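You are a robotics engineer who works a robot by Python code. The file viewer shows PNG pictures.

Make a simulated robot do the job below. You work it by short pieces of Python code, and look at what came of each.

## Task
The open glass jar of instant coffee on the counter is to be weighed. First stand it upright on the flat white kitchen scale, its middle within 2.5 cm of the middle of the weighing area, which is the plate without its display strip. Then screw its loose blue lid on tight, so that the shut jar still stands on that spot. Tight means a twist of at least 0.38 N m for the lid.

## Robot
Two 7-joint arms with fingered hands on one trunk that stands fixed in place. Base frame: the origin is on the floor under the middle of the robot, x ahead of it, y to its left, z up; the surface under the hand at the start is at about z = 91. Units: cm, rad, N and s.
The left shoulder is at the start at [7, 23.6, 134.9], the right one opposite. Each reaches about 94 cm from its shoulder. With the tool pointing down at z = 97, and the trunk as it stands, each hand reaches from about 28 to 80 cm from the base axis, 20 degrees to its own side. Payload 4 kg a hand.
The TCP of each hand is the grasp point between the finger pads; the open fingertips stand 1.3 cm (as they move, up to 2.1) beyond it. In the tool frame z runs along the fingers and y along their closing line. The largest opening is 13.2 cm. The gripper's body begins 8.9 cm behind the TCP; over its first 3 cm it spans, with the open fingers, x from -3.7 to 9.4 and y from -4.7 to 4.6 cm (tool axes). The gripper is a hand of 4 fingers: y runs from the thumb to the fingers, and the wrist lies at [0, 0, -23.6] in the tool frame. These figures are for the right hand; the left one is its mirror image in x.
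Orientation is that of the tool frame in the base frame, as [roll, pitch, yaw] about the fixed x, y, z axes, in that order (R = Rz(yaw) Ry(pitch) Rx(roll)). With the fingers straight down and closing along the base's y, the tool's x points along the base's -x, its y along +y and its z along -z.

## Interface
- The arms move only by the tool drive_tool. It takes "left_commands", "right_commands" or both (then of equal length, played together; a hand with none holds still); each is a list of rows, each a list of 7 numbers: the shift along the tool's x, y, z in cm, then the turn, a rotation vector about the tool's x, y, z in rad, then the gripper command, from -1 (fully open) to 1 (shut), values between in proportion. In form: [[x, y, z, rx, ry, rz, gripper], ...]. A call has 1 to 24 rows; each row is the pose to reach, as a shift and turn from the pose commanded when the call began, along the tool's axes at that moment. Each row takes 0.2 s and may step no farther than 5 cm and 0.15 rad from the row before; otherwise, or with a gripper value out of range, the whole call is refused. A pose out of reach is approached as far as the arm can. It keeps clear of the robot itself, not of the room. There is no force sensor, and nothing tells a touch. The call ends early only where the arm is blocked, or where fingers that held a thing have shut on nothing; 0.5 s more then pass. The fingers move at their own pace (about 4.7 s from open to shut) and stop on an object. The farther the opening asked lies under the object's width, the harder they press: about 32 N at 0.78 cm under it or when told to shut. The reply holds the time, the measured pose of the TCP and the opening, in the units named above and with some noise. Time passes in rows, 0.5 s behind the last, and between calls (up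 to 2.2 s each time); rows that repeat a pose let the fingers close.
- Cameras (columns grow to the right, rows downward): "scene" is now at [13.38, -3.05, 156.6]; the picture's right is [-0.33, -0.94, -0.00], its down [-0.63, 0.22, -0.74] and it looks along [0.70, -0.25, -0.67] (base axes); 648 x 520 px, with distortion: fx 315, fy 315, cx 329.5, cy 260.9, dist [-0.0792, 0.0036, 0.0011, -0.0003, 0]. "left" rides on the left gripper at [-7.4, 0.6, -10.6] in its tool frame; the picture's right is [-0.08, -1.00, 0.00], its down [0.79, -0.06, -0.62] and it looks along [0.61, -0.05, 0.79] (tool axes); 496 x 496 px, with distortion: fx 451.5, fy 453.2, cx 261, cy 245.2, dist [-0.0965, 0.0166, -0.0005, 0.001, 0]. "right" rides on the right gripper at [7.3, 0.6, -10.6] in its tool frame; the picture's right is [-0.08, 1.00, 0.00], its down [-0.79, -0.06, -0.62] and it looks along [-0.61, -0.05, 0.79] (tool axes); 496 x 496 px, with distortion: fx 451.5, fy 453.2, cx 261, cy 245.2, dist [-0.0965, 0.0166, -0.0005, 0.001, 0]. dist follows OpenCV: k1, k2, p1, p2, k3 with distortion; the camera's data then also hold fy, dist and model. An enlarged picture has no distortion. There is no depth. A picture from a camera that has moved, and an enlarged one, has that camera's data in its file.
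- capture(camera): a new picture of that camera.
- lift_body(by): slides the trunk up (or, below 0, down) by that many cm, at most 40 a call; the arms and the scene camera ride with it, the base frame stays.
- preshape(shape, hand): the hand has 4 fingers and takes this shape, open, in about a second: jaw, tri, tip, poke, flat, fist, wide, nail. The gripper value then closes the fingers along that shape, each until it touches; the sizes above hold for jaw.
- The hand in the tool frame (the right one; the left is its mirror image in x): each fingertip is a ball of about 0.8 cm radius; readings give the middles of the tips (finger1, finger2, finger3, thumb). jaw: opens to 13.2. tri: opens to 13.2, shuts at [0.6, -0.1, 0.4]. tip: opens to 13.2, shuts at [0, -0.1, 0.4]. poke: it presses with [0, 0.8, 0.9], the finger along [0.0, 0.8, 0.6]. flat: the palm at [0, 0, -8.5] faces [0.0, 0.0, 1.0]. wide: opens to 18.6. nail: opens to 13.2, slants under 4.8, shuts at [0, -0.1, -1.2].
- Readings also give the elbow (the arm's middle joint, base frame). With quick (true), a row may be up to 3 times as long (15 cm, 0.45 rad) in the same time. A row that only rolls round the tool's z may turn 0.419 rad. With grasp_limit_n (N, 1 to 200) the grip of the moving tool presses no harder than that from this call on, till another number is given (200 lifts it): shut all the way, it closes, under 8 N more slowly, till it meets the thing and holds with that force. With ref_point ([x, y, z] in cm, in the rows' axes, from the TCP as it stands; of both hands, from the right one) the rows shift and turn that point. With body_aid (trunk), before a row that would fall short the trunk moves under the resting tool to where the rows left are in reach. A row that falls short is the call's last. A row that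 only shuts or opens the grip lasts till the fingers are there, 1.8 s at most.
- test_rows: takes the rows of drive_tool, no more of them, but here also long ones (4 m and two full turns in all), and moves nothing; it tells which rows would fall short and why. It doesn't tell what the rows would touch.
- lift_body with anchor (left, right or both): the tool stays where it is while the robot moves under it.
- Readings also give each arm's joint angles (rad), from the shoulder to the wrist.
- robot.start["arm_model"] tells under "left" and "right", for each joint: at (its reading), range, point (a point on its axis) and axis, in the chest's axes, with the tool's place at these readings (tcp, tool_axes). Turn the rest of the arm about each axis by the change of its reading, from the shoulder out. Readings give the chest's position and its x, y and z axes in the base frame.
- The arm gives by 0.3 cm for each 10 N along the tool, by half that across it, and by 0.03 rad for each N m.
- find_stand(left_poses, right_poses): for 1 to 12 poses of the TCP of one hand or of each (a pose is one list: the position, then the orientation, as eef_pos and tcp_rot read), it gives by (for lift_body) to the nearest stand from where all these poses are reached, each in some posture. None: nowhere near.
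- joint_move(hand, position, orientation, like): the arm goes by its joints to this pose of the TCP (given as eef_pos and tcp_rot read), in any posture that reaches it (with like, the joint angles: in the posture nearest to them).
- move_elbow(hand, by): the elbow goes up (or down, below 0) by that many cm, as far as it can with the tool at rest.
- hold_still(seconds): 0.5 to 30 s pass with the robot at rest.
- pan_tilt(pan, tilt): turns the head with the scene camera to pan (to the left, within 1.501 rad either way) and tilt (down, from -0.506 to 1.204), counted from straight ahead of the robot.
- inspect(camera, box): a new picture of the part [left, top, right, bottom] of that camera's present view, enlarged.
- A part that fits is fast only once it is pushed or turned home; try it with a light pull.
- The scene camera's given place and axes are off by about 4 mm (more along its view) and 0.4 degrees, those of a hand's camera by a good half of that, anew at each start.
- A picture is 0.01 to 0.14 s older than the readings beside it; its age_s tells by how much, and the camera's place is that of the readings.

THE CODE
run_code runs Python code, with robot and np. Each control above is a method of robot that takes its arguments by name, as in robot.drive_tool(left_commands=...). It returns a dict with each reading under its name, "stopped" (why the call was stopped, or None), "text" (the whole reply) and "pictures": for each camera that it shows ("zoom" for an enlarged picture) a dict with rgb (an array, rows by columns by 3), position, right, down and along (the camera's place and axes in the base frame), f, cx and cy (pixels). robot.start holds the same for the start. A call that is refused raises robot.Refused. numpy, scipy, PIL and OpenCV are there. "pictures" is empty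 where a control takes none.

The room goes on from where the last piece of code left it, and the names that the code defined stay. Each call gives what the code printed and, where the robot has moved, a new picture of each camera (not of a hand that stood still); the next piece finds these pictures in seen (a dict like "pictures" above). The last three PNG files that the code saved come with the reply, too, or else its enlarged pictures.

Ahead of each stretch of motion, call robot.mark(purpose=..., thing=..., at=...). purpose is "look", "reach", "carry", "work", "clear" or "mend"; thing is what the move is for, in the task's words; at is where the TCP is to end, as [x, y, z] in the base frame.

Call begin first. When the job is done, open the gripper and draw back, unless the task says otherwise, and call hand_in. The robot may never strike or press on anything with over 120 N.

Request:
begin()

```text
The code runs in /workdir/runs/start0.
clock: 0.0
left_eef_pos: [54.46, -0.12, 120.32]
left_tcp_rot: [3.14, -0.002, 3.141]
left_gripper_width: 13.17
left_shape: jaw
left_fingertips: [[-2.26, 7.36, 0.44], [-0.01, 7.42, 0.48], [2.29, 7.45, 0.48], [0.08, -7.55, 0.45]]
left_joint angles: [2.37, 0.003, -2.257, 1.524, -0.929, 0.826, -1.628]
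left_elbow: [32.75, 21.26, 158.39]
right_eef_pos: [32.97, -42.84, 124.74]
right_tcp_rot: [3.141, 0.0, -3.141]
right_gripper_width: 13.2
right_shape: jaw
right_fingertips: [[2.4, 7.39, 0.52], [-0.03, 7.33, 0.58], [-2.27, 7.37, 0.56], [-0.03, -7.47, 0.39]]
right_joint angles: [0.271, 2.466, -0.141, 2.265, -1.073, 0.763, 0.702]
right_elbow: [2.71, -45.6, 161.51]
trunk travel left (down, up): [-82.8, 11.2]
chest position: [0.39, -0.19, 134.81]
chest axes: [[1.0, 0.0004, -0.0026], [-0.0004, 1.0, 0.0015], [0.0026, -0.0015, 1.0]]
head pan, tilt: [-0.34, 0.731]
at 0 s; pictures: scene, right, left
```

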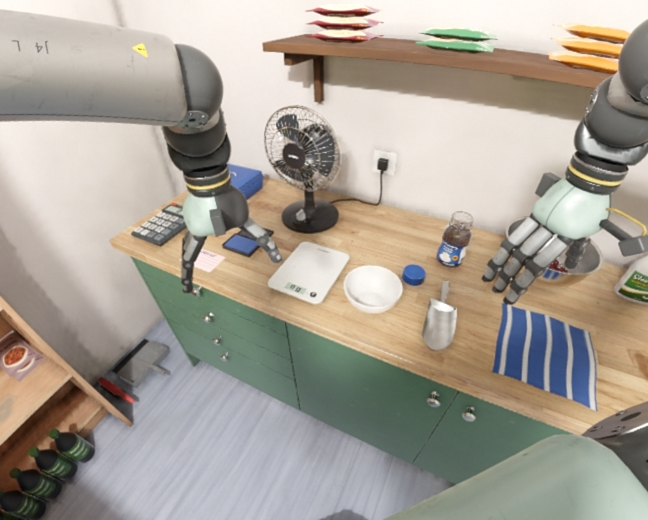

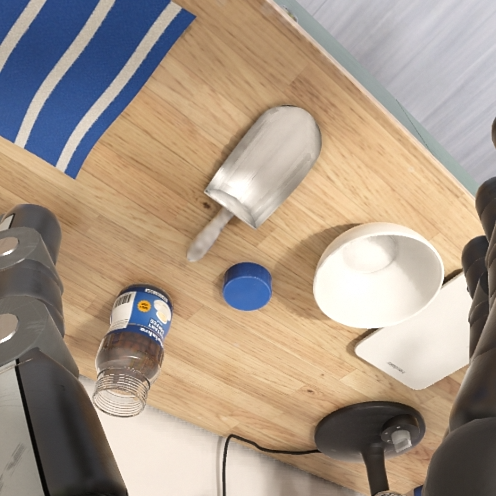

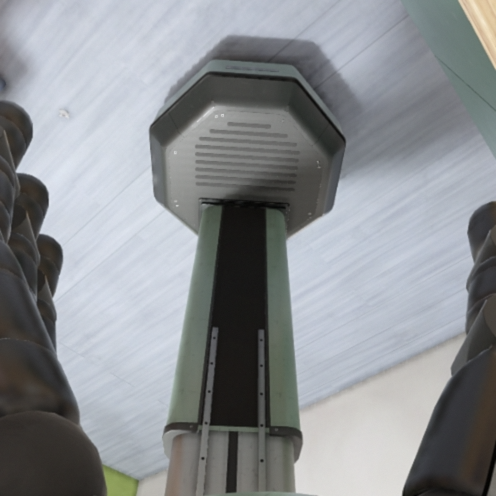

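```python
import pprint
s=robot.start
for k,v in s.items():
    if k not in('pictures','text'): print(k, v)
for k,p in s['pictures'].items():
    print(k,{a:b for a,b in p.items() if a!='rgb'})
from PIL import Image
def zoom(cam,box,name):
    r=robot.inspect(camera=cam,box=box)
    p=r['pictures']['zoom']
    Image.fromarray(p['rgb']).save(name)
    print(name,p['rgb'].shape,{a:b for a,b in p.items() if a!='rgb'})
    return p
z1=zoom('scene',[395,195,495,295],'z1.png')
z2=zoom('scene',[255,225,365,315],'z2.png')
z3=zoom('right',[70,250,290,430],'z3.png')
```

```text
stopped None
clock 0.0
left_eef_pos [54.46, -0.12, 120.32]
left_tcp_rot [3.14, -0.002, 3.141]
left_gripper_width 13.17
left_shape jaw
left_fingertips [[-2.26, 7.36, 0.44], [-0.01, 7.42, 0.48], [2.29, 7.45, 0.48], [0.08, -7.55, 0.45]]
left_joint angles [2.37, 0.003, -2.257, 1.524, -0.929, 0.826, -1.628]
left_elbow [32.75, 21.26, 158.39]
right_eef_pos [32.97, -42.84, 124.74]
right_tcp_rot [3.141, 0.0, -3.141]
right_gripper_width 13.2
right_shape jaw
right_fingertips [[2.4, 7.39, 0.52], [-0.03, 7.33, 0.58], [-2.27, 7.37, 0.56], [-0.03, -7.47, 0.39]]
right_joint angles [0.271, 2.466, -0.141, 2.265, -1.073, 0.763, 0.702]
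right_elbow [2.71, -45.6, 161.51]
trunk travel left (down, up) [-82.8, 11.2]
chest position [0.39, -0.19, 134.81]
chest axes [[1.0, 0.0004, -0.0026], [-0.0004, 1.0, 0.0015], [0.0026, -0.0015, 1.0]]
head pan, tilt [-0.34, 0.731]
arm_model {'left': {'at': [2.36963, 0.00384, -2.25584, 1.52385, -0.92799, 0.82606, -1.62926], 'range': [[-1.15192, 2.96706], [-0.40143, 2.56563], [-2.56563, 2.56563], [0.03491, 2.51327], [-1.46608, 1.46608], [-2.00713, 2.00713], [-3.00197, 3.00197]], 'point': [[6.65, 16.43, 0.02], [6.65, 23.76, 0.01], [13.9, 23.81, 7.49], [32.25, 21.5, 23.59], [48.05, -0.06, 14.62], [53.84, 0.27, 9.33], [53.86, 0.26, 3.83]], 'axis': [[0.0, -1.0, 0.0015], [-0.7183, 0.0011, 0.6957], [-0.6957, -0.005, -0.7183], [0.5546, 0.6319, -0.5415], [-0.6735, -0.0413, -0.738], [-0.0587, 0.9983, -0.0023], [-0.0042, 0.0021, 1.0]], 'slides': [False, False, False, False, False, False, False], 'tcp': [53.94, 0.22, -14.31], 'tool_axes': [[-1.0, -0.0004, -0.0042], [-0.0004, 1.0, -0.0021], [0.0042, -0.0021, -1.0]]}, 'right': {'at': [0.27105, 2.46528, -0.14155, 2.26614, -1.07408, 0.76306, 0.7018], 'range': [[-1.15192, 2.96706], [-0.40143, 2.56563], [-2.56563, 2.56563], [0.03491, 2.51327], [-1.46608, 1.46608], [-2.00713, 2.00713], [-3.00197, 3.00197]], 'point': [[6.65, -16.02, 0.07], [6.65, -23.35, 0.08], [4.45, -29.86, 7.92], [2.39, -45.39, 26.77], [28.65, -38.27, 19.39], [32.18, -42.42, 13.74], [32.2, -42.43, 8.24]], 'axis': [[0.0, -1.0, 0.0015], [-0.9628, -0.0004, -0.2703], [-0.2108, -0.6247, 0.7518], [-0.0316, 0.7731, 0.6335], [0.464, -0.5501, 0.6944], [0.7632, 0.6462, 0.0019], [0.0044, -0.0022, -1.0]], 'slides': [False, False, False, False, False, False, False], 'tcp': [32.28, -42.47, -9.89], 'tool_axes': [[-1.0, -0.0008, -0.0044], [-0.0008, 1.0, -0.0022], [0.0044, -0.0022, -1.0]]}}
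scene {'position': array([ 13.38,  -3.05, 156.6 ]), 'right': array([-3.332e-01, -9.429e-01, -6.000e-04]), 'down': array([-0.632 ,  0.2238, -0.7419]), 'along': array([ 0.6997, -0.2469, -0.6705]), 'f': 315.0, 'cx': 329.5, 'cy': 260.9, 'fy': 315.0, 'dist': array([-0.0792,  0.0036,  0.0011, -0.0003,  0.    ]), 'model': 'radial', 'age_s': 0.023}
right {'position': array([ 25.56, -42.22, 135.17]), 'right': array([0.0762, 0.9971, 0.0021]), 'down': array([ 0.7856, -0.0613,  0.6157]), 'along': array([ 0.6141, -0.0453, -0.7879]), 'f': 451.5, 'cx': 261.0, 'cy': 245.2, 'fy': 453.2, 'dist': array([-0.0965,  0.0166, -0.0005,  0.001 ,  0.    ]), 'model': 'radial', 'age_s': 0.04}
left {'position': array([ 61.94,   0.43, 130.97]), 'right': array([ 7.800e-02, -9.969e-01, -2.000e-04]), 'down': array([-0.7843, -0.0615,  0.6174]), 'along': array([-0.6155, -0.0481, -0.7867]), 'f': 451.5, 'cx': 261.0, 'cy': 245.2, 'fy': 453.2, 'dist': array([-0.0965,  0.0166, -0.0005,  0.001 ,  0.    ]), 'model': 'radial', 'age_s': 0.019}
z1.png (520, 648, 3) {'position': array([ 13.38,  -3.05, 156.6 ]), 'right': array([-3.332e-01, -9.429e-01, -6.000e-04]), 'down': array([-0.632 ,  0.2238, -0.7419]), 'along': array([ 0.6997, -0.2469, -0.6705]), 'f': 1594.4, 'cx': -272.9, 'cy': 343.3, 'age_s': 0.023}
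z2.png (520, 648, 3) {'position': array([ 13.38,  -3.05, 156.6 ]), 'right': array([-3.332e-01, -9.429e-01, -6.000e-04]), 'down': array([-0.632 ,  0.2238, -0.7419]), 'along': array([ 0.6997, -0.2469, -0.6705]), 'f': 1807.7, 'cx': 436.9, 'cy': 207.3, 'age_s': 0.023}
z3.png (496, 496, 3) {'position': array([ 25.56, -42.22, 135.17]), 'right': array([0.0762, 0.9971, 0.0021]), 'down': array([ 0.7856, -0.0613,  0.6157]), 'along': array([ 0.6141, -0.0453, -0.7879]), 'f': 984.4, 'cx': 431.8, 'cy': 34.7, 'age_s': 0.04}
at 0 s; pictures: z1.png, z2.png, z3.png
```

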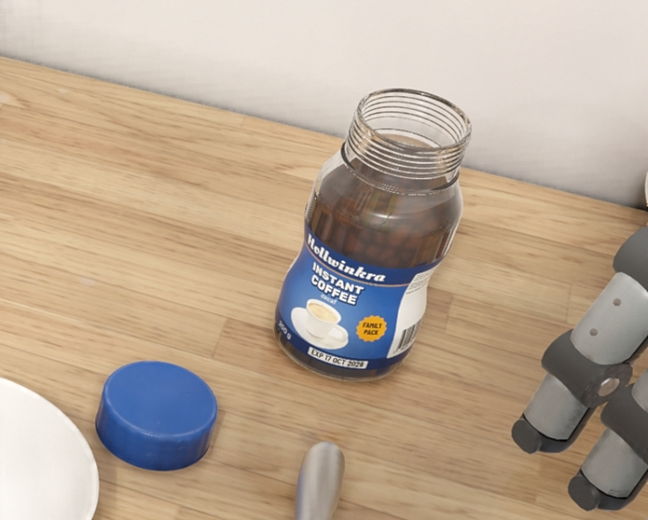

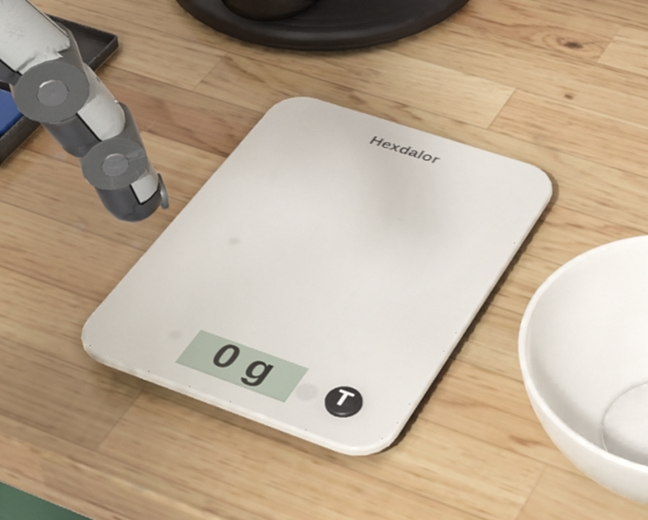

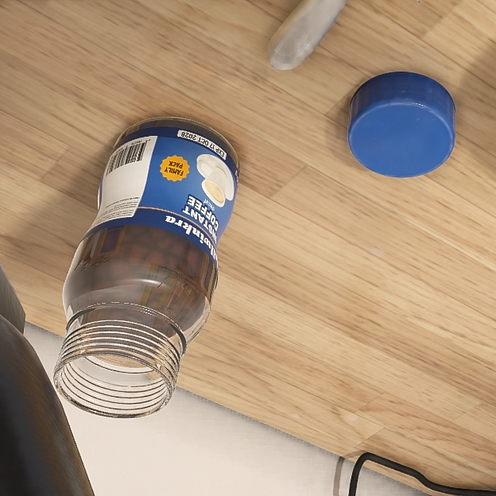

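```python
import cv2
from scipy.optimize import least_squares
from scipy.spatial.transform import Rotation as Rot
def camR(p):
    M=np.array([p['right'],p['down'],p['along']],float)
    U,_,Vt=np.linalg.svd(M); return U@Vt
def Kof(p): return np.array([[p['f'],0,p['cx']],[0,p.get('fy',p['f']),p['cy']],[0,0,1.]])
def Dof(p): return np.array(p['dist'],float) if 'dist' in p else np.zeros(5)
def ray(p,u,v):
    xy=cv2.undistortPoints(np.array([[[u,v]]],float),Kof(p),Dof(p))[0,0]
    d=camR(p).T@np.array([xy[0],xy[1],1.]); return d/np.linalg.norm(d)
def onz(p,u,v,z):
    d=ray(p,u,v);o=np.array(p['position'],float); return o+d*(z-o[2])/d[2]
def proj(p,X):
    X=np.atleast_2d(np.array(X,float)); C=(X-np.array(p['position']))@camR(p).T
    return cv2.projectPoints(C,np.zeros(3),np.zeros(3),Kof(p),Dof(p))[0][:,0]
def tri(*obs):
    A=np.zeros((3,3));b=np.zeros(3);L=[]
    for p,u,v in obs:
        d=ray(p,u,v);o=np.array(p['position'],float);M=np.eye(3)-np.outer(d,d);A+=M;b+=M@o;L.append((M,o))
    X=np.linalg.solve(A,b); return X,[float(np.linalg.norm(M@(X-o))) for M,o in L]
np.set_printoptions(precision=3,suppress=True)
print('lid top',tri((z1,159.5,401),(z3,401,140)))
print('jar rim',tri((z1,414,119),(z3,112,384)))
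print('family',tri((z1,371,329),(z3,174,168)))
print('scoop',tri((z1,326,444),(z3,281,67)))
za=zoom('scene',[425,200,490,275],'za.png')
zb=zoom('right',[80,275,190,425],'zb.png')
zc=zoom('right',[335,255,495,415],'zc.png')
```

```text
lid top (array([ 65.321, -46.985,  94.344]), [0.3125107165293814, 0.31251071652938145])
jar rim (array([ 68.505, -61.624, 107.557]), [0.5251696242067665, 0.5251696242067513])
family (array([ 64.508, -59.671,  96.519]), [0.39788307211224266, 0.3978830721122283])
scoop (array([ 58.255, -52.58 ,  95.765]), [0.3625899097959898, 0.3625899097959959])
za.png (520, 648, 3) {'position': array([ 13.38,  -3.05, 156.6 ]), 'right': array([-0.333, -0.943, -0.001]), 'down': array([-0.632,  0.224, -0.742]), 'along': array([ 0.7  , -0.247, -0.67 ]), 'f': 2128.0, 'cx': -557.2, 'cy': 422.7, 'age_s': 0.023}
zb.png (496, 496, 3) {'position': array([ 25.56, -42.22, 135.17]), 'right': array([0.076, 0.997, 0.002]), 'down': array([ 0.786, -0.061,  0.616]), 'along': array([ 0.614, -0.045, -0.788]), 'f': 1441.3, 'cx': 660.3, 'cy': -95.2, 'age_s': 0.04}
zc.png (496, 496, 3) {'position': array([ 25.56, -42.22, 135.17]), 'right': array([0.076, 0.997, 0.002]), 'down': array([ 0.786, -0.061,  0.616]), 'along': array([ 0.614, -0.045, -0.788]), 'f': 1325.1, 'cx': -217.8, 'cy': -24.8, 'age_s': 0.04}
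at 0 s; pictures: za.png, zb.png, zc.png
```

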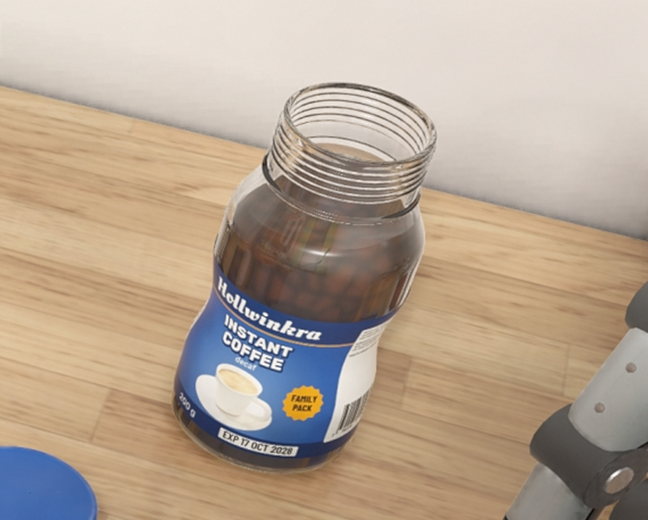

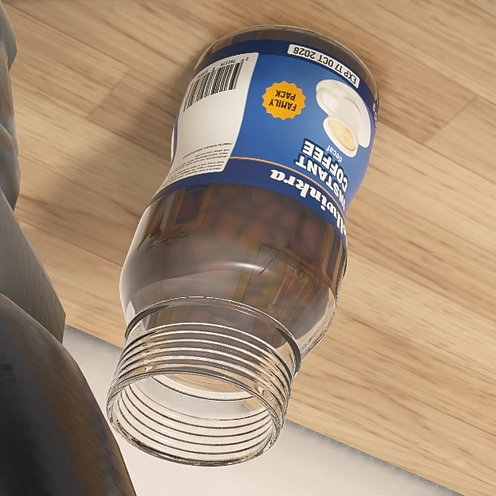

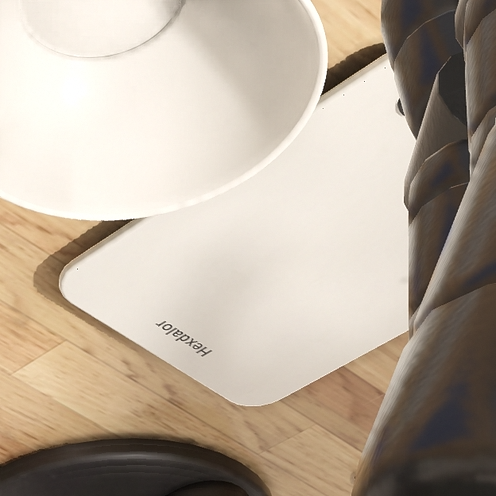

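```python
def tiles(cam,boxes):
    return [robot.inspect(camera=cam,box=b)['pictures']['zoom'] for b in boxes]
S0=tiles('scene',[[x,y,x+125,y+100] for x in (110,220,330,440) for y in (170,255)])
R0=tiles('right',[[x,y,x+180,y+180] for x in (0,158,316) for y in (0,158,316)])
def ortho(ps,z,x0=25,x1=95,y0=-85,y1=35,res=0.1):
    xs=np.arange(x1,x0,-res);ys=np.arange(y1,y0,-res)
    X,Y=np.meshgrid(xs,ys,indexing='ij');P=np.stack([X,Y,np.full_like(X,z)],-1)
    out=np.zeros(X.shape+(3,),np.uint8)
    for p in ps:
        C=(P-p['position'])@camR(p).T
        u=(p['f']*C[...,0]/C[...,2]+p['cx']).astype(np.float32);v=(p.get('fy',p['f'])*C[...,1]/C[...,2]+p['cy']).astype(np.float32)
        h,w=p['rgb'].shape[:2];m=(u>=0)&(u<w-1)&(v>=0)&(v<h-1)&(C[...,2]>0)
        im=cv2.remap(p['rgb'],u,v,cv2.INTER_LINEAR);out[m]=im[m]
    return out
def grid(o,x0=25,x1=95,y0=-85,y1=35,res=0.1):
    o=o.copy()
    for x in range(30,x1,10):
        r=int((x1-x)/res);cv2.line(o,(0,r),(o.shape[1],r),(0,160,255),1);cv2.putText(o,str(x),(2,r-2),0,0.5,(255,0,0),1)
    for y in range(-80,y1,10):
        c=int((y1-y)/res);cv2.line(o,(c,0),(c,o.shape[0]),(0,160,255),1);cv2.putText(o,str(y),(c+2,14),0,0.5,(255,0,0),1)
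    return o
oS=ortho(S0,91);oR=ortho(R0,91)
Image.fromarray(grid(oS)).save('oS.png');Image.fromarray(grid(oR)).save('oR.png')
```

```text
at 0 s; pictures: oS.png, oR.png
```

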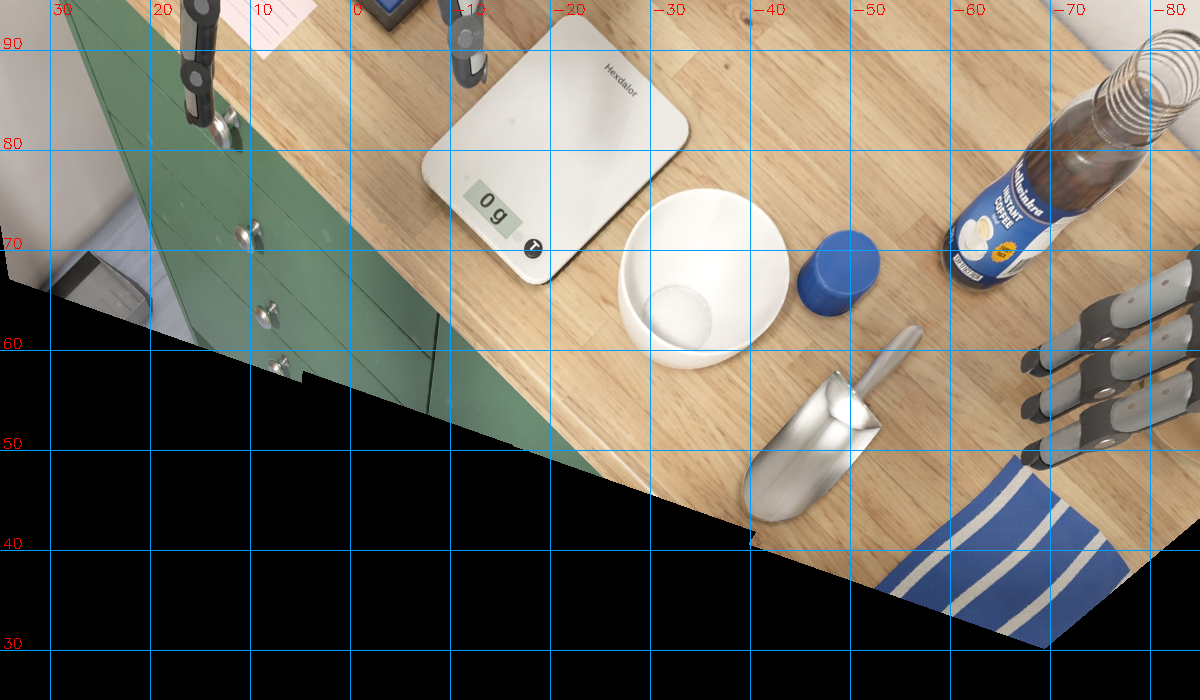

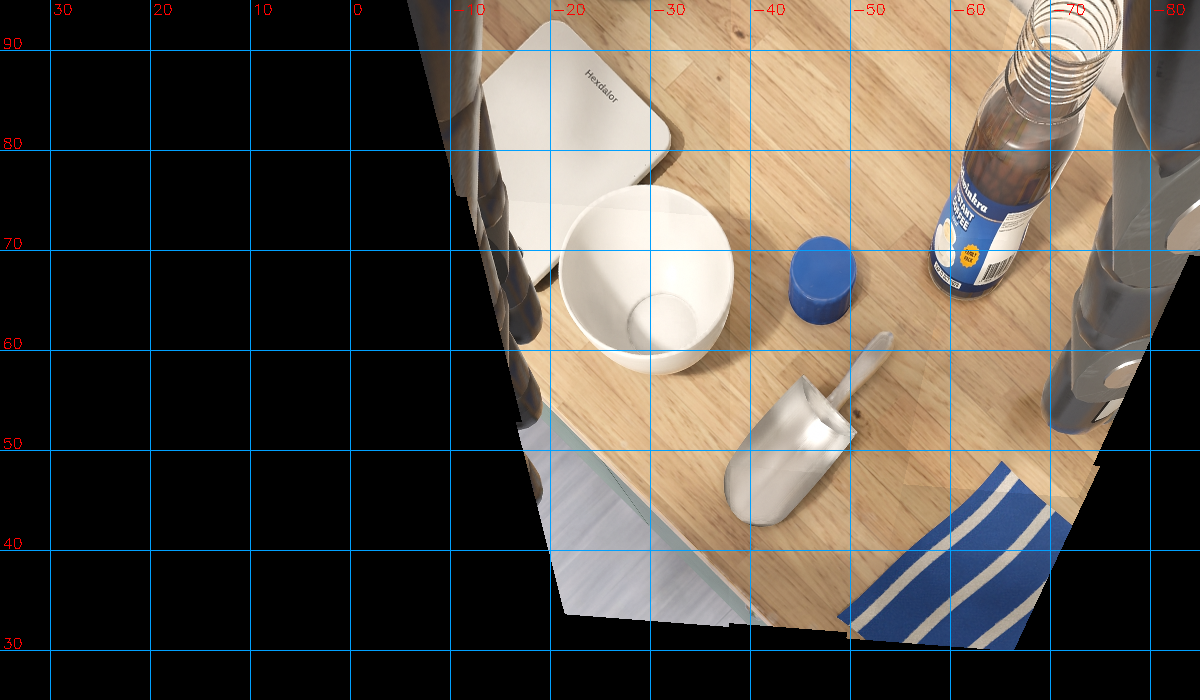

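```python
def hp(o):
    g=cv2.cvtColor(o,cv2.COLOR_RGB2GRAY).astype(np.float32)
    return cv2.GaussianBlur(g,(0,0),1.2)-cv2.GaussianBlur(g,(0,0),8)
def match(oA,oB,x1=95,y1=35,res=0.1,w=28,sr=25,step=30,thr=0.8):
    A=hp(oA);B=hp(oB);M=[]
    for r in range(w+sr,A.shape[0]-w-sr,step):
        for c in range(w+sr,A.shape[1]-w-sr,step):
            pa=oA[r-w:r+w,c-w:c+w].astype(int)
            wood=((pa[...,0]-pa[...,2])>35).mean()
            if wood<0.999: continue
            if (oB[r-w-sr:r+w+sr,c-w-sr:c+w+sr].sum(-1)==0).any(): continue
            m=cv2.matchTemplate(B[r-w-sr:r+w+sr,c-w-sr:c+w+sr],A[r-w:r+w,c-w:c+w],cv2.TM_CCOEFF_NORMED)
            _,mx,_,(j,i)=cv2.minMaxLoc(m)
            if mx>thr and 0<i<2*sr and 0<j<2*sr:
                di=(m[i-1,j]-m[i+1,j])/(2*(m[i-1,j]-2*m[i,j]+m[i+1,j]));dj=(m[i,j-1]-m[i,j+1])/(2*(m[i,j-1]-2*m[i,j]+m[i,j+1]))
                M.append([x1-r*res,y1-c*res,x1-(r+i+di-sr)*res,y1-(c+j+dj-sr)*res,mx])
    return np.array(M)
M0=match(oS,oR)
print(len(M0));print(np.c_[M0[:,:2],M0[:,2:4]-M0[:,:2],M0[:,4]])
zf=zoom('scene',[470,230,570,315],'zf.png')
zg=zoom('scene',[170,215,295,305],'zg.png')
def Rof(rpy): return Rot.from_euler('xyz',rpy).as_matrix()
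for h,p,n in(('right',zf,'zf.png'),('left',zg,'zg.png')):
    T=np.array(s[h+'_eef_pos'])+np.array(s[h+'_fingertips'])@Rof(s[h+'_tcp_rot']).T
    im=p['rgb'].copy()
    for X in T:
        u,v=proj(p,X)[0]; d=(X-p['position'])@p['along']
        cv2.circle(im,(int(round(u)),int(round(v))),int(0.8*p['f']/d),(255,0,0),1)
    Image.fromarray(im).save(n)
```

```text
60
[[ 89.7   -33.3    -1.155   0.668   0.895]
 [ 89.7   -36.3    -1.176   0.751   0.92 ]
 [ 89.7   -39.3    -1.224   0.8     0.934]
 [ 89.7   -42.3    -1.266   0.774   0.967]
 [ 89.7   -45.3    -1.323   0.838   0.947]
 [ 89.7   -48.3    -1.301   0.913   0.955]
 [ 89.7   -51.3    -1.299   1.      0.956]
 [ 89.7   -54.3    -1.337   1.04    0.955]
 [ 89.7   -57.3    -1.333   1.125   0.952]
 [ 89.7   -60.3    -1.352   1.156   0.971]
 [ 86.7   -36.3    -1.168   0.701   0.886]
 [ 86.7   -39.3    -1.173   0.757   0.899]
 [ 86.7   -42.3    -1.235   0.839   0.948]
 [ 86.7   -45.3    -1.204   0.898   0.949]
 [ 86.7   -48.3    -1.18    0.968   0.96 ]
 [ 86.7   -51.3    -1.254   0.956   0.935]
 [ 86.7   -54.3    -1.311   1.016   0.961]
 [ 86.7   -57.3    -1.276   1.077   0.975]
 [ 86.7   -60.3    -1.274   1.196   0.928]
 [ 83.7   -39.3    -1.108   0.799   0.878]
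 [ 83.7   -42.3    -1.074   0.865   0.96 ]
 [ 83.7   -45.3    -1.134   0.928   0.947]
 [ 83.7   -48.3    -1.203   0.91    0.966]
 [ 83.7   -51.3    -1.177   0.976   0.947]
 [ 83.7   -54.3    -1.164   1.057   0.937]
 [ 83.7   -57.3    -1.244   1.14    0.967]
 [ 80.7   -39.3    -1.067   0.764   0.892]
 [ 80.7   -42.3    -1.127   0.829   0.973]
 [ 80.7   -45.3    -1.086   0.883   0.979]
 [ 80.7   -48.3    -1.064   0.954   0.947]
 [ 80.7   -51.3    -1.133   1.026   0.951]
 [ 80.7   -54.3    -1.195   1.001   0.959]
 [ 80.7   -57.3    -1.204   1.107   0.974]
 [ 77.7   -45.3    -1.13    0.839   0.972]
 [ 77.7   -48.3    -1.081   0.883   0.974]
 [ 77.7   -51.3    -1.079   0.978   0.954]
 [ 77.7   -54.3    -1.139   1.04    0.966]
 [ 77.7   -57.3    -1.121   1.124   0.913]
 [ 74.7   -54.3    -1.016   1.094   0.962]
 [ 62.7   -60.3    -0.816   1.205   0.852]
 [ 62.7   -63.3    -0.786   1.266   0.894]
 [ 59.7   -60.3    -0.818   1.136   0.857]
 [ 59.7   -63.3    -0.803   1.195   0.905]
 [ 56.7   -24.3    -0.663   0.47    0.894]
 [ 56.7   -60.3    -0.692   1.179   0.913]
 [ 56.7   -63.3    -0.731   1.232   0.928]
 [ 53.7   -27.3    -0.573   0.569   0.922]
 [ 53.7   -30.3    -0.645   0.636   0.956]
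 [ 53.7   -33.3    -0.682   0.601   0.971]
 [ 53.7   -36.3    -0.637   0.727   0.938]
 [ 53.7   -57.3    -0.661   1.057   0.906]
 [ 53.7   -60.3    -0.718   1.117   0.939]
 [ 53.7   -63.3    -0.69    1.192   0.941]
 [ 50.7   -30.3    -0.586   0.587   0.962]
 [ 50.7   -33.3    -0.633   0.639   0.958]
 [ 50.7   -57.3    -0.588   1.08    0.914]
 [ 50.7   -60.3    -0.65    1.062   0.897]
 [ 47.7   -57.3    -0.629   1.026   0.844]
 [ 44.7   -54.3    -0.531   1.018   0.877]
 [ 41.7   -51.3    -0.412   0.995   0.919]]
zf.png (520, 648, 3) {'position': array([ 13.38,  -3.05, 156.6 ]), 'right': array([-0.333, -0.943, -0.001]), 'down': array([-0.632,  0.224, -0.742]), 'along': array([ 0.7  , -0.247, -0.67 ]), 'f': 1826.0, 'cx': -826.1, 'cy': 190.1, 'age_s': 0.023}
zg.png (520, 648, 3) {'position': array([ 13.38,  -3.05, 156.6 ]), 'right': array([-0.333, -0.943, -0.001]), 'down': array([-0.632,  0.224, -0.742]), 'along': array([ 0.7  , -0.247, -0.67 ]), 'f': 1587.0, 'cx': 821.9, 'cy': 264.8, 'age_s': 0.023}
at 0 s; pictures: zf.png, zg.png
```

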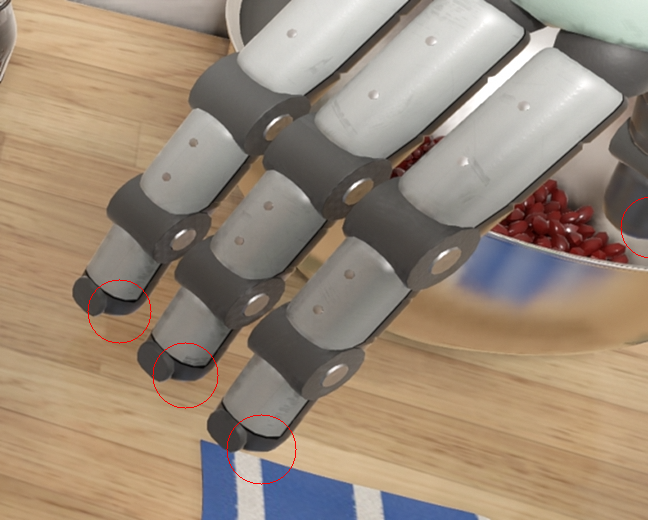

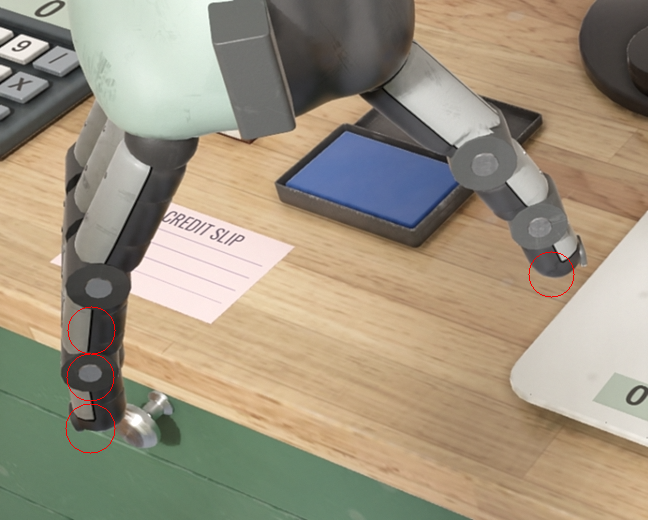

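```python
def corr(p,c):
    # c: 3 shift in cam axes (cm), 3 rotvec in cam axes
    q=dict(p);R=camR(p);q['position']=np.array(p['position'])+R.T@c[:3]
    R2=(R.T@Rot.from_rotvec(c[3:]).as_matrix()).T
    q['right'],q['down'],q['along']=R2;return q
def ncoord(p,X):
    C=(np.atleast_2d(X)-p['position'])@camR(p).T;return C/np.linalg.norm(C,axis=1)[:,None]
def hitz(p,N,z):
    D=N@camR(p);return p['position']+D*((z-p['position'][2])/D[:,2])[:,None]
NS=ncoord(S0[0],np.c_[M0[:,:2],np.full(len(M0),91)]);NR=ncoord(R0[0],np.c_[M0[:,2:4],np.full(len(M0),91)])
def tips(r,h): return np.array(r[h+'_eef_pos'])+np.array(r[h+'_fingertips'])@Rof(r[h+'_tcp_rot']).T
TR=tips(s,'right');TL=tips(s,'left')
print(proj(zf,TR),proj(zg,TL))
def res0(x):
    cs,cr,z=x[:6],x[6:12],x[12]
    a=hitz(corr(S0[0],cs),NS,z);b=hitz(corr(R0[0],cr),NR,z)
    r=[((a-b)[:,:2]/0.06).ravel(),cs[:3]/np.array([.4,.4,.6]),cs[3:]/0.007,cr[:3]/np.array([.22,.22,.35]),cr[3:]/0.004,[(z-91)/0.5]]
    r.append(((proj(corr(zf,cs),TR[:3])-np.array([[260,418],[184,348],[117,285]]))/6).ravel())
    r.append(((proj(corr(zg,cs),TL[2:])-np.array([[98,408],[554,253]]))/6).ravel())
    return np.concatenate(r)
f=least_squares(res0,np.r_[np.zeros(12),91]);print(f.x,f.cost,np.sqrt(np.diag(np.linalg.inv(f.jac.T@f.jac))))
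CS,CR,ZT=f.x[:6],f.x[6:12],f.x[12]
S=lambda p:corr(p,CS);Rr=lambda p:corr(p,CR)
print('lid top',tri((S(z1),159.5,401),(Rr(z3),401,140)))
print('jar rim',tri((S(za),361,123),(Rr(zb),193,417)))
print('family',tri((S(za),303,403),(Rr(zb),284,101)))
print('Hex H',tri((S(z2),375,141),(Rr(zc),206,352)))
print('Hex r',tri((S(z2),436,159),(Rr(zc),160,323)))
zs=zoom('scene',[262,235,356,310],'zs.png')
zl=zoom('right',[205,245,290,330],'zl.png')
zl2=zoom('scene',[385,252,442,298],'zl2.png')
```

```text
[[260.929 448.596]
 [185.377 374.992]
 [118.855 311.017]
 [651.035 227.016]] [[ 91.33  329.843]
 [ 90.428 377.49 ]
 [ 90.108 428.188]
 [551.366 274.04 ]]
[ 0.106  0.577 -0.142 -0.001 -0.003  0.002 -0.098 -0.05  -0.498 -0.001
 -0.001 -0.001 91.036] 20.792564915665658 [0.171 0.124 0.164 0.002 0.003 0.002 0.175 0.103 0.175 0.002 0.003 0.002
 0.309]
lid top (array([ 65.782, -47.202,  93.412]), [0.07424459079467824, 0.0742445907946493])
jar rim (array([ 68.576, -61.82 , 107.222]), [0.02895933775038587, 0.028959337750416633])
family (array([ 65.088, -60.206,  95.527]), [0.034704193459490724, 0.034704193459505164])
Hex H (array([ 85.101, -24.566,  93.015]), [0.024851972491083348, 0.02485197249113609])
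Hex r (array([ 82.576, -27.193,  92.967]), [0.006229287939218297, 0.006229287939228631])
zs.png (520, 648, 3) {'position': array([ 13.38,  -3.05, 156.6 ]), 'right': array([-0.333, -0.943, -0.001]), 'down': array([-0.632,  0.224, -0.742]), 'along': array([ 0.7  , -0.247, -0.67 ]), 'f': 2162.5, 'cx': 465.6, 'cy': 179.7, 'age_s': 0.023}
zl.png (496, 496, 3) {'position': array([ 25.56, -42.22, 135.17]), 'right': array([0.076, 0.997, 0.002]), 'down': array([ 0.786, -0.061,  0.616]), 'along': array([ 0.614, -0.045, -0.788]), 'f': 2622.3, 'cx': 327.1, 'cy': 1.7, 'age_s': 0.04}
zl2.png (520, 648, 3) {'position': array([ 13.38,  -3.05, 156.6 ]), 'right': array([-0.333, -0.943, -0.001]), 'down': array([-0.632,  0.224, -0.742]), 'along': array([ 0.7  , -0.247, -0.67 ]), 'f': 3510.3, 'cx': -619.9, 'cy': 101.7, 'age_s': 0.023}
at 0 s; pictures: zs.png, zl.png, zl2.png
```

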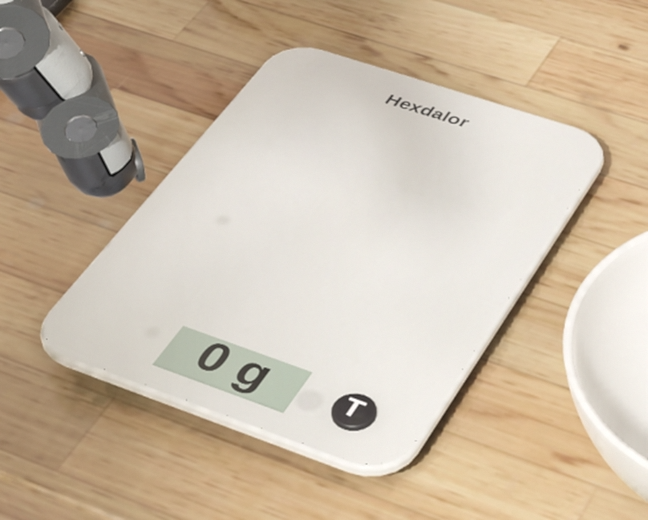

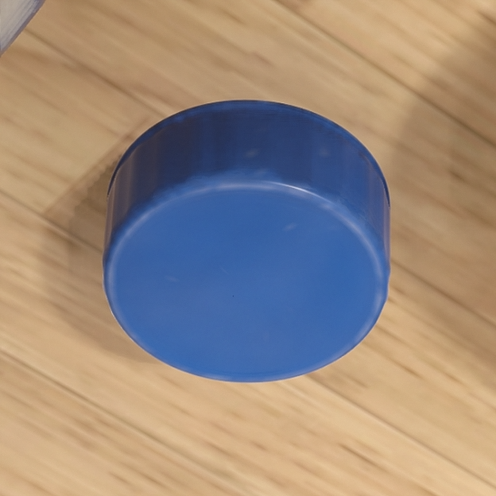

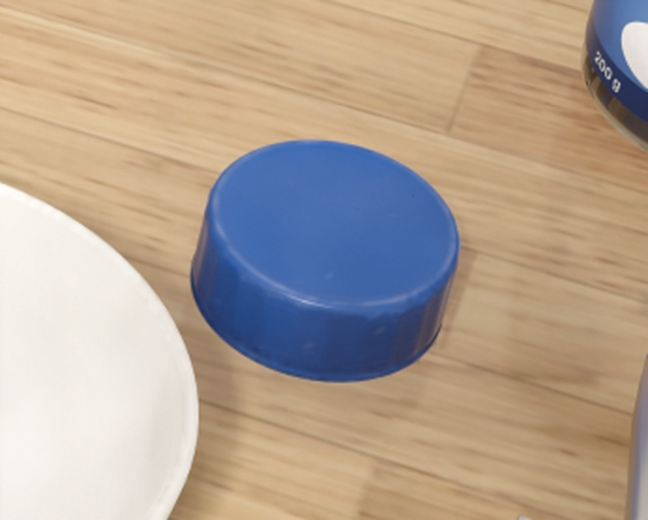

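```python
def circ(c,r,n=120):
    t=np.linspace(0,2*np.pi,n,endpoint=False);return np.array(c)+r*np.c_[np.cos(t),np.sin(t),0*t]
def bluemask(p):
    a=p['rgb'].astype(int);return ((a[...,2]-a[...,0])>10).astype(np.uint8)
def contour(m,pt):
    cs,_=cv2.findContours(m,cv2.RETR_EXTERNAL,cv2.CHAIN_APPROX_NONE)
    for c in cs:
        if cv2.pointPolygonTest(c,pt,False)>0: return c[:,0].astype(float)
def hulldist(uv,pts):
    h=cv2.convexHull(uv.astype(np.float32));return np.array([cv2.pointPolygonTest(h,(float(a),float(b)),True) for a,b in pts])
c1=contour(bluemask(zl),(245,280))[::8];c2=contour(bluemask(zl2),(330,220))[::8]
def rl(x):
    P=np.r_[circ([x[0],x[1],x[2]],x[4]),circ([x[0],x[1],x[3]-0.15],x[5]),circ([x[0],x[1],x[3]],x[5]-0.15)]
    return np.r_[hulldist(proj(Rr(zl),P),c1),hulldist(proj(S(zl2),P),c2)]-0.5
f=least_squares(rl,[65.8,-47.2,91,93.5,3.2,3.2],diff_step=1e-4);print('lid',f.x,np.std(f.fun));LID=f.x
# scale
edges={'left':[(60,299),(255,71)],'back':[(325,49),(575,125)],'right':[(597,171),(425,440)],'front':[(70,357),(340,459)]}
E={k:[onz(S(zs),u,v,93.0)[:2] for u,v in e] for k,e in edges.items()}
def inter(a,b):
    t=np.linalg.solve(np.c_[a[1]-a[0],b[0]-b[1]],b[0]-a[0]);return a[0]+t[0]*(a[1]-a[0])
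Cn=np.array([inter(E['left'],E['front']),inter(E['left'],E['back']),inter(E['right'],E['back']),inter(E['right'],E['front'])])
print(Cn,Cn.mean(0),np.linalg.norm(np.roll(Cn,-1,0)-Cn,axis=1))
ax=(Cn[1]+Cn[2]-Cn[0]-Cn[3]);ax/=np.linalg.norm(ax);print(ax)
for n,uv in dict(d1=(184,326),d2=(312,370),d3=(283,412),d4=(153,364),T=(354,410)).items():
    q=onz(S(zs),*uv,93)[:2];print(n,q,(q-Cn.mean(0))@ax)
# jar profile
JX=np.array([68.58,-61.82])
def prof(p,pts):
    for u,v in pts:
        d=ray(p,u,v);o=p['position'];t=((JX-o[:2])@d[:2])/(d[:2]@d[:2]);X=o+t*d
        print((u,v),'z %.1f r %.2f'%(X[2],np.linalg.norm(X[:2]-JX)))
prof(Rr(zb),[(197,65),(181,110),(173,140),(170,175),(145,210),(128,255),(119,290),(125,325),(108,400)])
prof(Rr(zb),[(380,105),(376,135),(366,175),(350,205),(347,250),(340,295),(328,335),(302,362),(280,430)])
def over(p,rings,name):
    im=p['rgb'].copy()
    for c,r in rings: cv2.polylines(im,[np.round(proj(p,circ(c,r))*16).astype(np.int32)],True,(255,0,0),1,cv2.LINE_AA,4)
    Image.fromarray(im).save(name)
rg=[([*JX,107.2],2.9),([*JX,91.3],3.7),([*JX,101],3.9)]
over(S(za),rg,'a.png');over(Rr(zb),rg,'b.png')
sc=S(s['pictures']['scene']);rc=Rr(s['pictures']['right'])
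print('bowl rim',tri((sc,373,285),(rc,378,282)))
print('scoop end',tri((S(z1),326,448),(Rr(z3),283,62)))
print('fan base',onz(sc,310,217,92))
```

```text
lid [ 65.7   -47.113  90.894  93.763   3.017   3.158] 2.9355511507053054
[[ 75.77   -6.007]
 [ 91.211 -21.244]
 [ 79.208 -33.255]
 [ 63.726 -17.931]] [ 77.479 -19.609] [21.692 16.98  21.783 16.949]
[ 0.711 -0.703]
d1 [ 74.379 -12.243] -7.382048499425349
d2 [ 70.305 -16.455] -7.3189548525885115
d3 [ 68.548 -14.762] -9.75921011197919
d4 [ 72.745 -10.572] -9.71948473776296
T [ 67.719 -17.401] -8.493505344904257
(197, 65) z 91.5 r 3.85
(181, 110) z 94.1 r 3.85
(173, 140) z 95.7 r 3.75
(170, 175) z 97.4 r 3.41
(145, 210) z 99.4 r 3.85
(128, 255) z 101.5 r 3.88
(119, 290) z 103.0 r 3.76
(125, 325) z 104.3 r 3.16
(108, 400) z 107.3 r 2.88
(380, 105) z 91.3 r 4.06
(376, 135) z 93.0 r 4.15
(366, 175) z 95.3 r 4.09
(350, 205) z 97.0 r 3.71
(347, 250) z 99.2 r 3.96
(340, 295) z 101.3 r 4.06
(328, 335) z 103.1 r 3.93
(302, 362) z 104.4 r 3.22
(280, 430) z 107.2 r 2.99
bowl rim (array([ 61.334, -31.582,  97.717]), [0.1832186794209513, 0.18321867942091755])
scoop end (array([ 58.587, -52.919,  94.471]), [0.03387974346498555, 0.03387974346500683])
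fan base [104.529 -27.517  92.   ]
at 0 s; pictures: a.png, b.png
```

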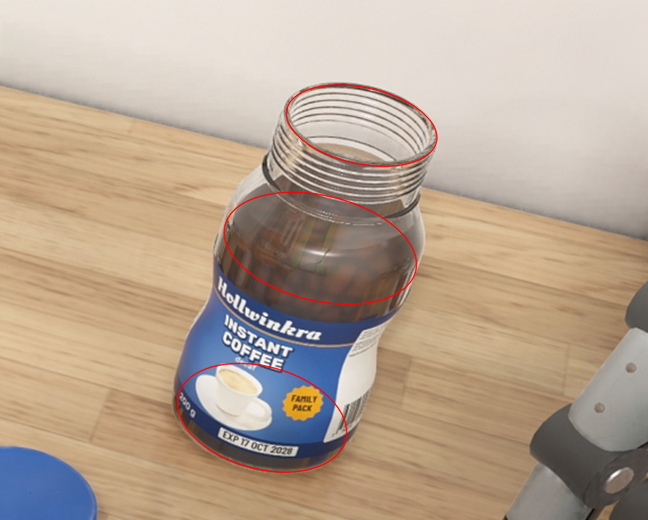

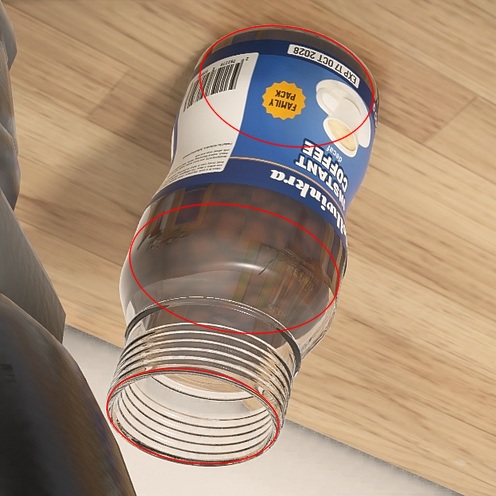

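```python
AM=s['arm_model']
def fk(h,q,chest):
    m=AM[h];R=np.eye(3);t=np.zeros(3);pts=[]
    for i in range(7):
        a=np.array(m['axis'][i]);a=a/np.linalg.norm(a);p=np.array(m['point'][i])
        pts.append(R@p+t)
        Ri=Rot.from_rotvec(a*(q[i]-m['at'][i])).as_matrix()
        t=t+R@(p-Ri@p);R=R@Ri
    CA=np.array(s['chest axes']).T
    return CA@(R@np.array(m['tcp'])+t)+chest,CA@R@np.array(m['tool_axes']).T,np.array(pts)@CA.T+chest
CH=np.array(s['chest position'])
for h in('left','right'):
    p,R,pts=fk(h,s[h+'_joint angles'],CH);print(p,s[h+'_eef_pos'])
    for e in(0.035,0.2,0.3,0.4,0.5,0.6,0.8):
        q=np.array(s[h+'_joint angles']);q[3]=e;_,_,pts=fk(h,q,CH);print(e,round(np.linalg.norm(pts[5]-pts[1]),2),end='; ')
    print()
def ik(h,p,R,q0,chest):
    rg=np.array(AM[h]['range']);q0=np.clip(q0,rg[:,0]+1e-3,rg[:,1]-1e-3)
    def r(q):
        a,B,_=fk(h,q,chest);return np.r_[a-p,20*Rot.from_matrix(B@R.T).as_rotvec(),0.03*(q-q0)]
    f=least_squares(r,q0,bounds=(rg[:,0],rg[:,1]));return f.x,np.linalg.norm(f.fun[:6])
D=np.pi/180
RD=np.diag([-1.,1,-1])
def Rz(a): return Rot.from_euler('z',a*D).as_matrix()
def ori(az,tilt): return Rz(az)@Rot.from_euler('y',-tilt*D).as_matrix()@RD
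def rpy(R): return Rot.from_matrix(R).as_euler('xyz')
print(ori(0,50))
ch=CH+[0,0,-10];SP=np.array([78.2,-21.0])
q=np.array(s['right_joint angles'])
L=[([68.56,-61.75,101],ori(-32,50)),([*SP,103],ori(-5,50)),([65.7,-47.1,93],ori(0,16))]+[([*SP,108.6],ori(a,t)) for t in(16,20) for a in(55,45,30,0,-30,-45,-55)]
for p,R in L:
    q,e=ik('right',np.array(p),R,q,ch);fs=robot.find_stand(right_poses=[[*map(float,p),*map(float,rpy(R))]])
    print(p,q,round(e,2),fs['text'][:100].replace('\n',' '))
q=np.array(s['left_joint angles'])
for p,R in[([62,-11,102],ori(-32,80)),([77.8,-20.7,99.3],ori(-32,89))]:
    q,e=ik('left',np.array(p),R,q,ch);fs=robot.find_stand(left_poses=[[*map(float,p),*map(float,rpy(R))]])
    print(p,q,round(e,2),fk('left',q,ch)[2][3],fs['text'][:100].replace('\n',' '))
```

```text
[ 54.298   0.131 120.34 ] [54.46, -0.12, 120.32]
0.035 67.85; 0.2 68.04; 0.3 67.93; 0.4 67.65; 0.5 67.21; 0.6 66.6; 0.8 64.89; 
[ 32.724 -42.639 124.822] [32.97, -42.84, 124.74]
0.035 66.95; 0.2 67.15; 0.3 67.05; 0.4 66.78; 0.5 66.35; 0.6 65.75; 0.8 64.08; 
[[-0.643  0.     0.766]
 [ 0.     1.     0.   ]
 [-0.766  0.    -0.643]]
[68.56, -61.75, 101] [-0.8    2.29   0.115  1.528 -0.381 -0.283  1.134] 0.0 by: -10.0
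[np.float64(78.2), np.float64(-21.0), 103] [-1.152  2.566  0.896  1.608 -0.651 -0.425  1.027] 1.54 by: 0.0
[65.7, -47.1, 93] [-1.121  2.292  0.662  1.319 -0.827  0.287  0.528] 0.0 by: -20.0
[np.float64(78.2), np.float64(-21.0), 108.6] [-1.152  2.566  1.098  1.169 -0.95   0.449 -0.185] 5.79 by: None
[np.float64(78.2), np.float64(-21.0), 108.6] [-1.152  2.566  1.112  1.188 -0.963  0.397 -0.015] 5.47 by: 0.0
[np.float64(78.2), np.float64(-21.0), 108.6] [-1.152  2.566  1.132  1.221 -0.987  0.315  0.243] 5.27 by: 0.0
[np.float64(78.2), np.float64(-21.0), 108.6] [-1.152  2.566  1.167  1.287 -1.046  0.166  0.761] 5.91 by: 0.0
[np.float64(78.2), np.float64(-21.0), 108.6] [-1.152  2.566  1.192  1.33  -1.111  0.074  1.273] 7.68 by: 0.0
[np.float64(78.2), np.float64(-21.0), 108.6] [-1.152  2.566  1.201  1.34  -1.143  0.055  1.524] 8.82 by: 0.0
[np.float64(78.2), np.float64(-21.0), 108.6] [-1.152  2.566  1.207  1.342 -1.163  0.052  1.691] 9.6 by: None
[np.float64(78.2), np.float64(-21.0), 108.6] [-1.152  2.566  1.075  1.155 -0.899  0.486 -0.17 ] 4.8 by: 0.0
[np.float64(78.2), np.float64(-21.0), 108.6] [-1.152  2.566  1.093  1.18  -0.918  0.419 -0.002] 4.4 by: 0.0
[np.float64(78.2), np.float64(-21.0), 108.6] [-1.152  2.566  1.12   1.222 -0.951  0.313  0.253] 4.14 by: 0.0
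[np.float64(78.2), np.float64(-21.0), 108.6] [-1.152  2.566  1.163  1.307 -1.027  0.122  0.773] 4.98 by: 0.0
[np.float64(78.2), np.float64(-21.0), 108.6] [-1.152  2.566  1.192  1.361 -1.107  0.011  1.283] 7.24 by: 0.0
[np.float64(78.2), np.float64(-21.0), 108.6] [-1.152  2.566  1.203  1.371 -1.146 -0.01   1.531] 8.66 by: 0.0
[np.float64(78.2), np.float64(-21.0), 108.6] [-1.152  2.566  1.209  1.373 -1.171 -0.011  1.695] 9.64 by: 0.0
[62, -11, 102] [ 1.892  0.048 -2.566  1.902  0.533 -1.094 -2.691] 0.0 [ 40.86   23.531 133.329] by: 0.0
[77.8, -20.7, 99.3] [ 1.53  -0.211 -2.521  0.971  0.398 -0.738 -2.515] 0.0 [ 40.482  14.514 120.904] by: -30.0
at 0 s; pictures: scene
```

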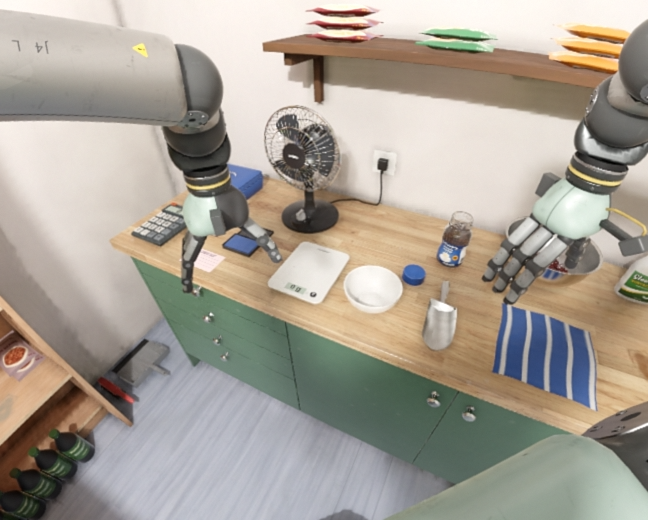

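```python
rng=np.random.default_rng(0)
def ikall(h,p,R,chest,n=25):
    rg=np.array(AM[h]['range']);out=[]
    for _ in range(n):
        q,e=ik(h,np.array(p),R,rng.uniform(rg[:,0],rg[:,1]),chest)
        if e<0.05: out.append((min((q-rg[:,0]).min(),(rg[:,1]-q).min()),q))
    return sorted(out,key=lambda a:-a[0])
for m,q in ikall('right',[*SP,108.6],ori(0,20),ch): print(round(m,2),q,fk('right',q,ch)[2][3])
for q in [np.zeros(7)+[0,0,0,0.04,0,0,0],np.array([1.57,0,0,0.04,0,0,0])]:
    print(fk('right',q,ch))
```

```text
0.19 [ 1.908  0.228 -1.976  0.733 -1.28   0.291  0.55 ] [ 40.008 -28.584 135.067]
0.15 [ 1.105 -0.019 -0.074  1.102  0.13  -1.86  -1.628] [ 39.484 -22.629 112.052]
0.15 [ 1.105 -0.038  0.017  1.101 -0.137 -1.86  -1.426] [ 39.474 -22.281 112.054]
0.14 [ 1.136 -0.061  0.153  1.05  -0.542 -1.868 -1.114] [ 39.831 -21.878 113.049]
0.14 [ 1.149  0.006 -0.235  1.033  0.617 -1.87  -2.005] [ 39.988 -22.993 113.388]
0.04 [ 1.806 -0.305  1.637  0.6    1.424  0.021  2.843] [ 40.231 -16.07  132.561]
0.0 [ 1.394  0.028  0.217  0.553 -1.462 -1.745 -0.244] [ 41.75  -25.193 121.762]
0.0 [ 1.395 -0.102 -0.251  0.548  1.466 -1.738 -2.821] [ 41.521 -19.211 121.786]
0.0 [ 2.115 -0.241  2.566  0.98   0.799  0.644  2.236] [ 37.614 -16.887 140.264]
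0.0 [ 2.117  0.157 -2.566  0.986 -0.781  0.651  1.004] [ 37.959 -27.265 140.557]
0.0 [ 2.115 -0.241  2.566  0.98   0.799  0.644  2.236] [ 37.614 -16.887 140.264]
0.0 [ 1.771  0.216 -1.501  0.548 -1.466 -0.107  0.321] [ 40.911 -27.931 131.94 ]
0.0 [ 1.771  0.216 -1.501  0.548 -1.466 -0.107  0.321] [ 40.911 -27.931 131.94 ]
0.0 [ 1.771  0.216 -1.501  0.548 -1.466 -0.107  0.321] [ 40.911 -27.934 131.94 ]
0.0 [ 1.768 -0.298  1.487  0.548  1.466 -0.108  2.904] [ 40.461 -16.326 131.768]
(array([  9.428, -23.554,  30.531]), array([[-0.   ,  0.999,  0.04 ],
       [ 1.   ,  0.   , -0.   ],
       [-0.   ,  0.04 , -0.999]]), array([[  7.047, -16.207, 124.839],
       [  7.049, -23.537, 124.838],
       [  7.048, -23.542, 114.412],
       [ 10.186, -23.544,  90.104],
       [  8.165, -23.547,  61.985],
       [  8.481, -23.55 ,  54.142],
       [  8.705, -23.55 ,  48.647]]))
(array([101.359, -23.518, 127.142]), array([[-0.   , -0.039,  0.999],
       [ 1.   ,  0.   ,  0.   ],
       [-0.   ,  0.999,  0.039]]), array([[  7.047, -16.207, 124.839],
       [  7.051, -23.537, 124.838],
       [ 17.476, -23.538, 124.829],
       [ 41.787, -23.531, 127.948],
       [ 69.904, -23.522, 125.904],
       [ 77.747, -23.523, 126.214],
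       [ 83.243, -23.52 , 126.433]]))
at 0 s; pictures: none, as the robot has not moved
```

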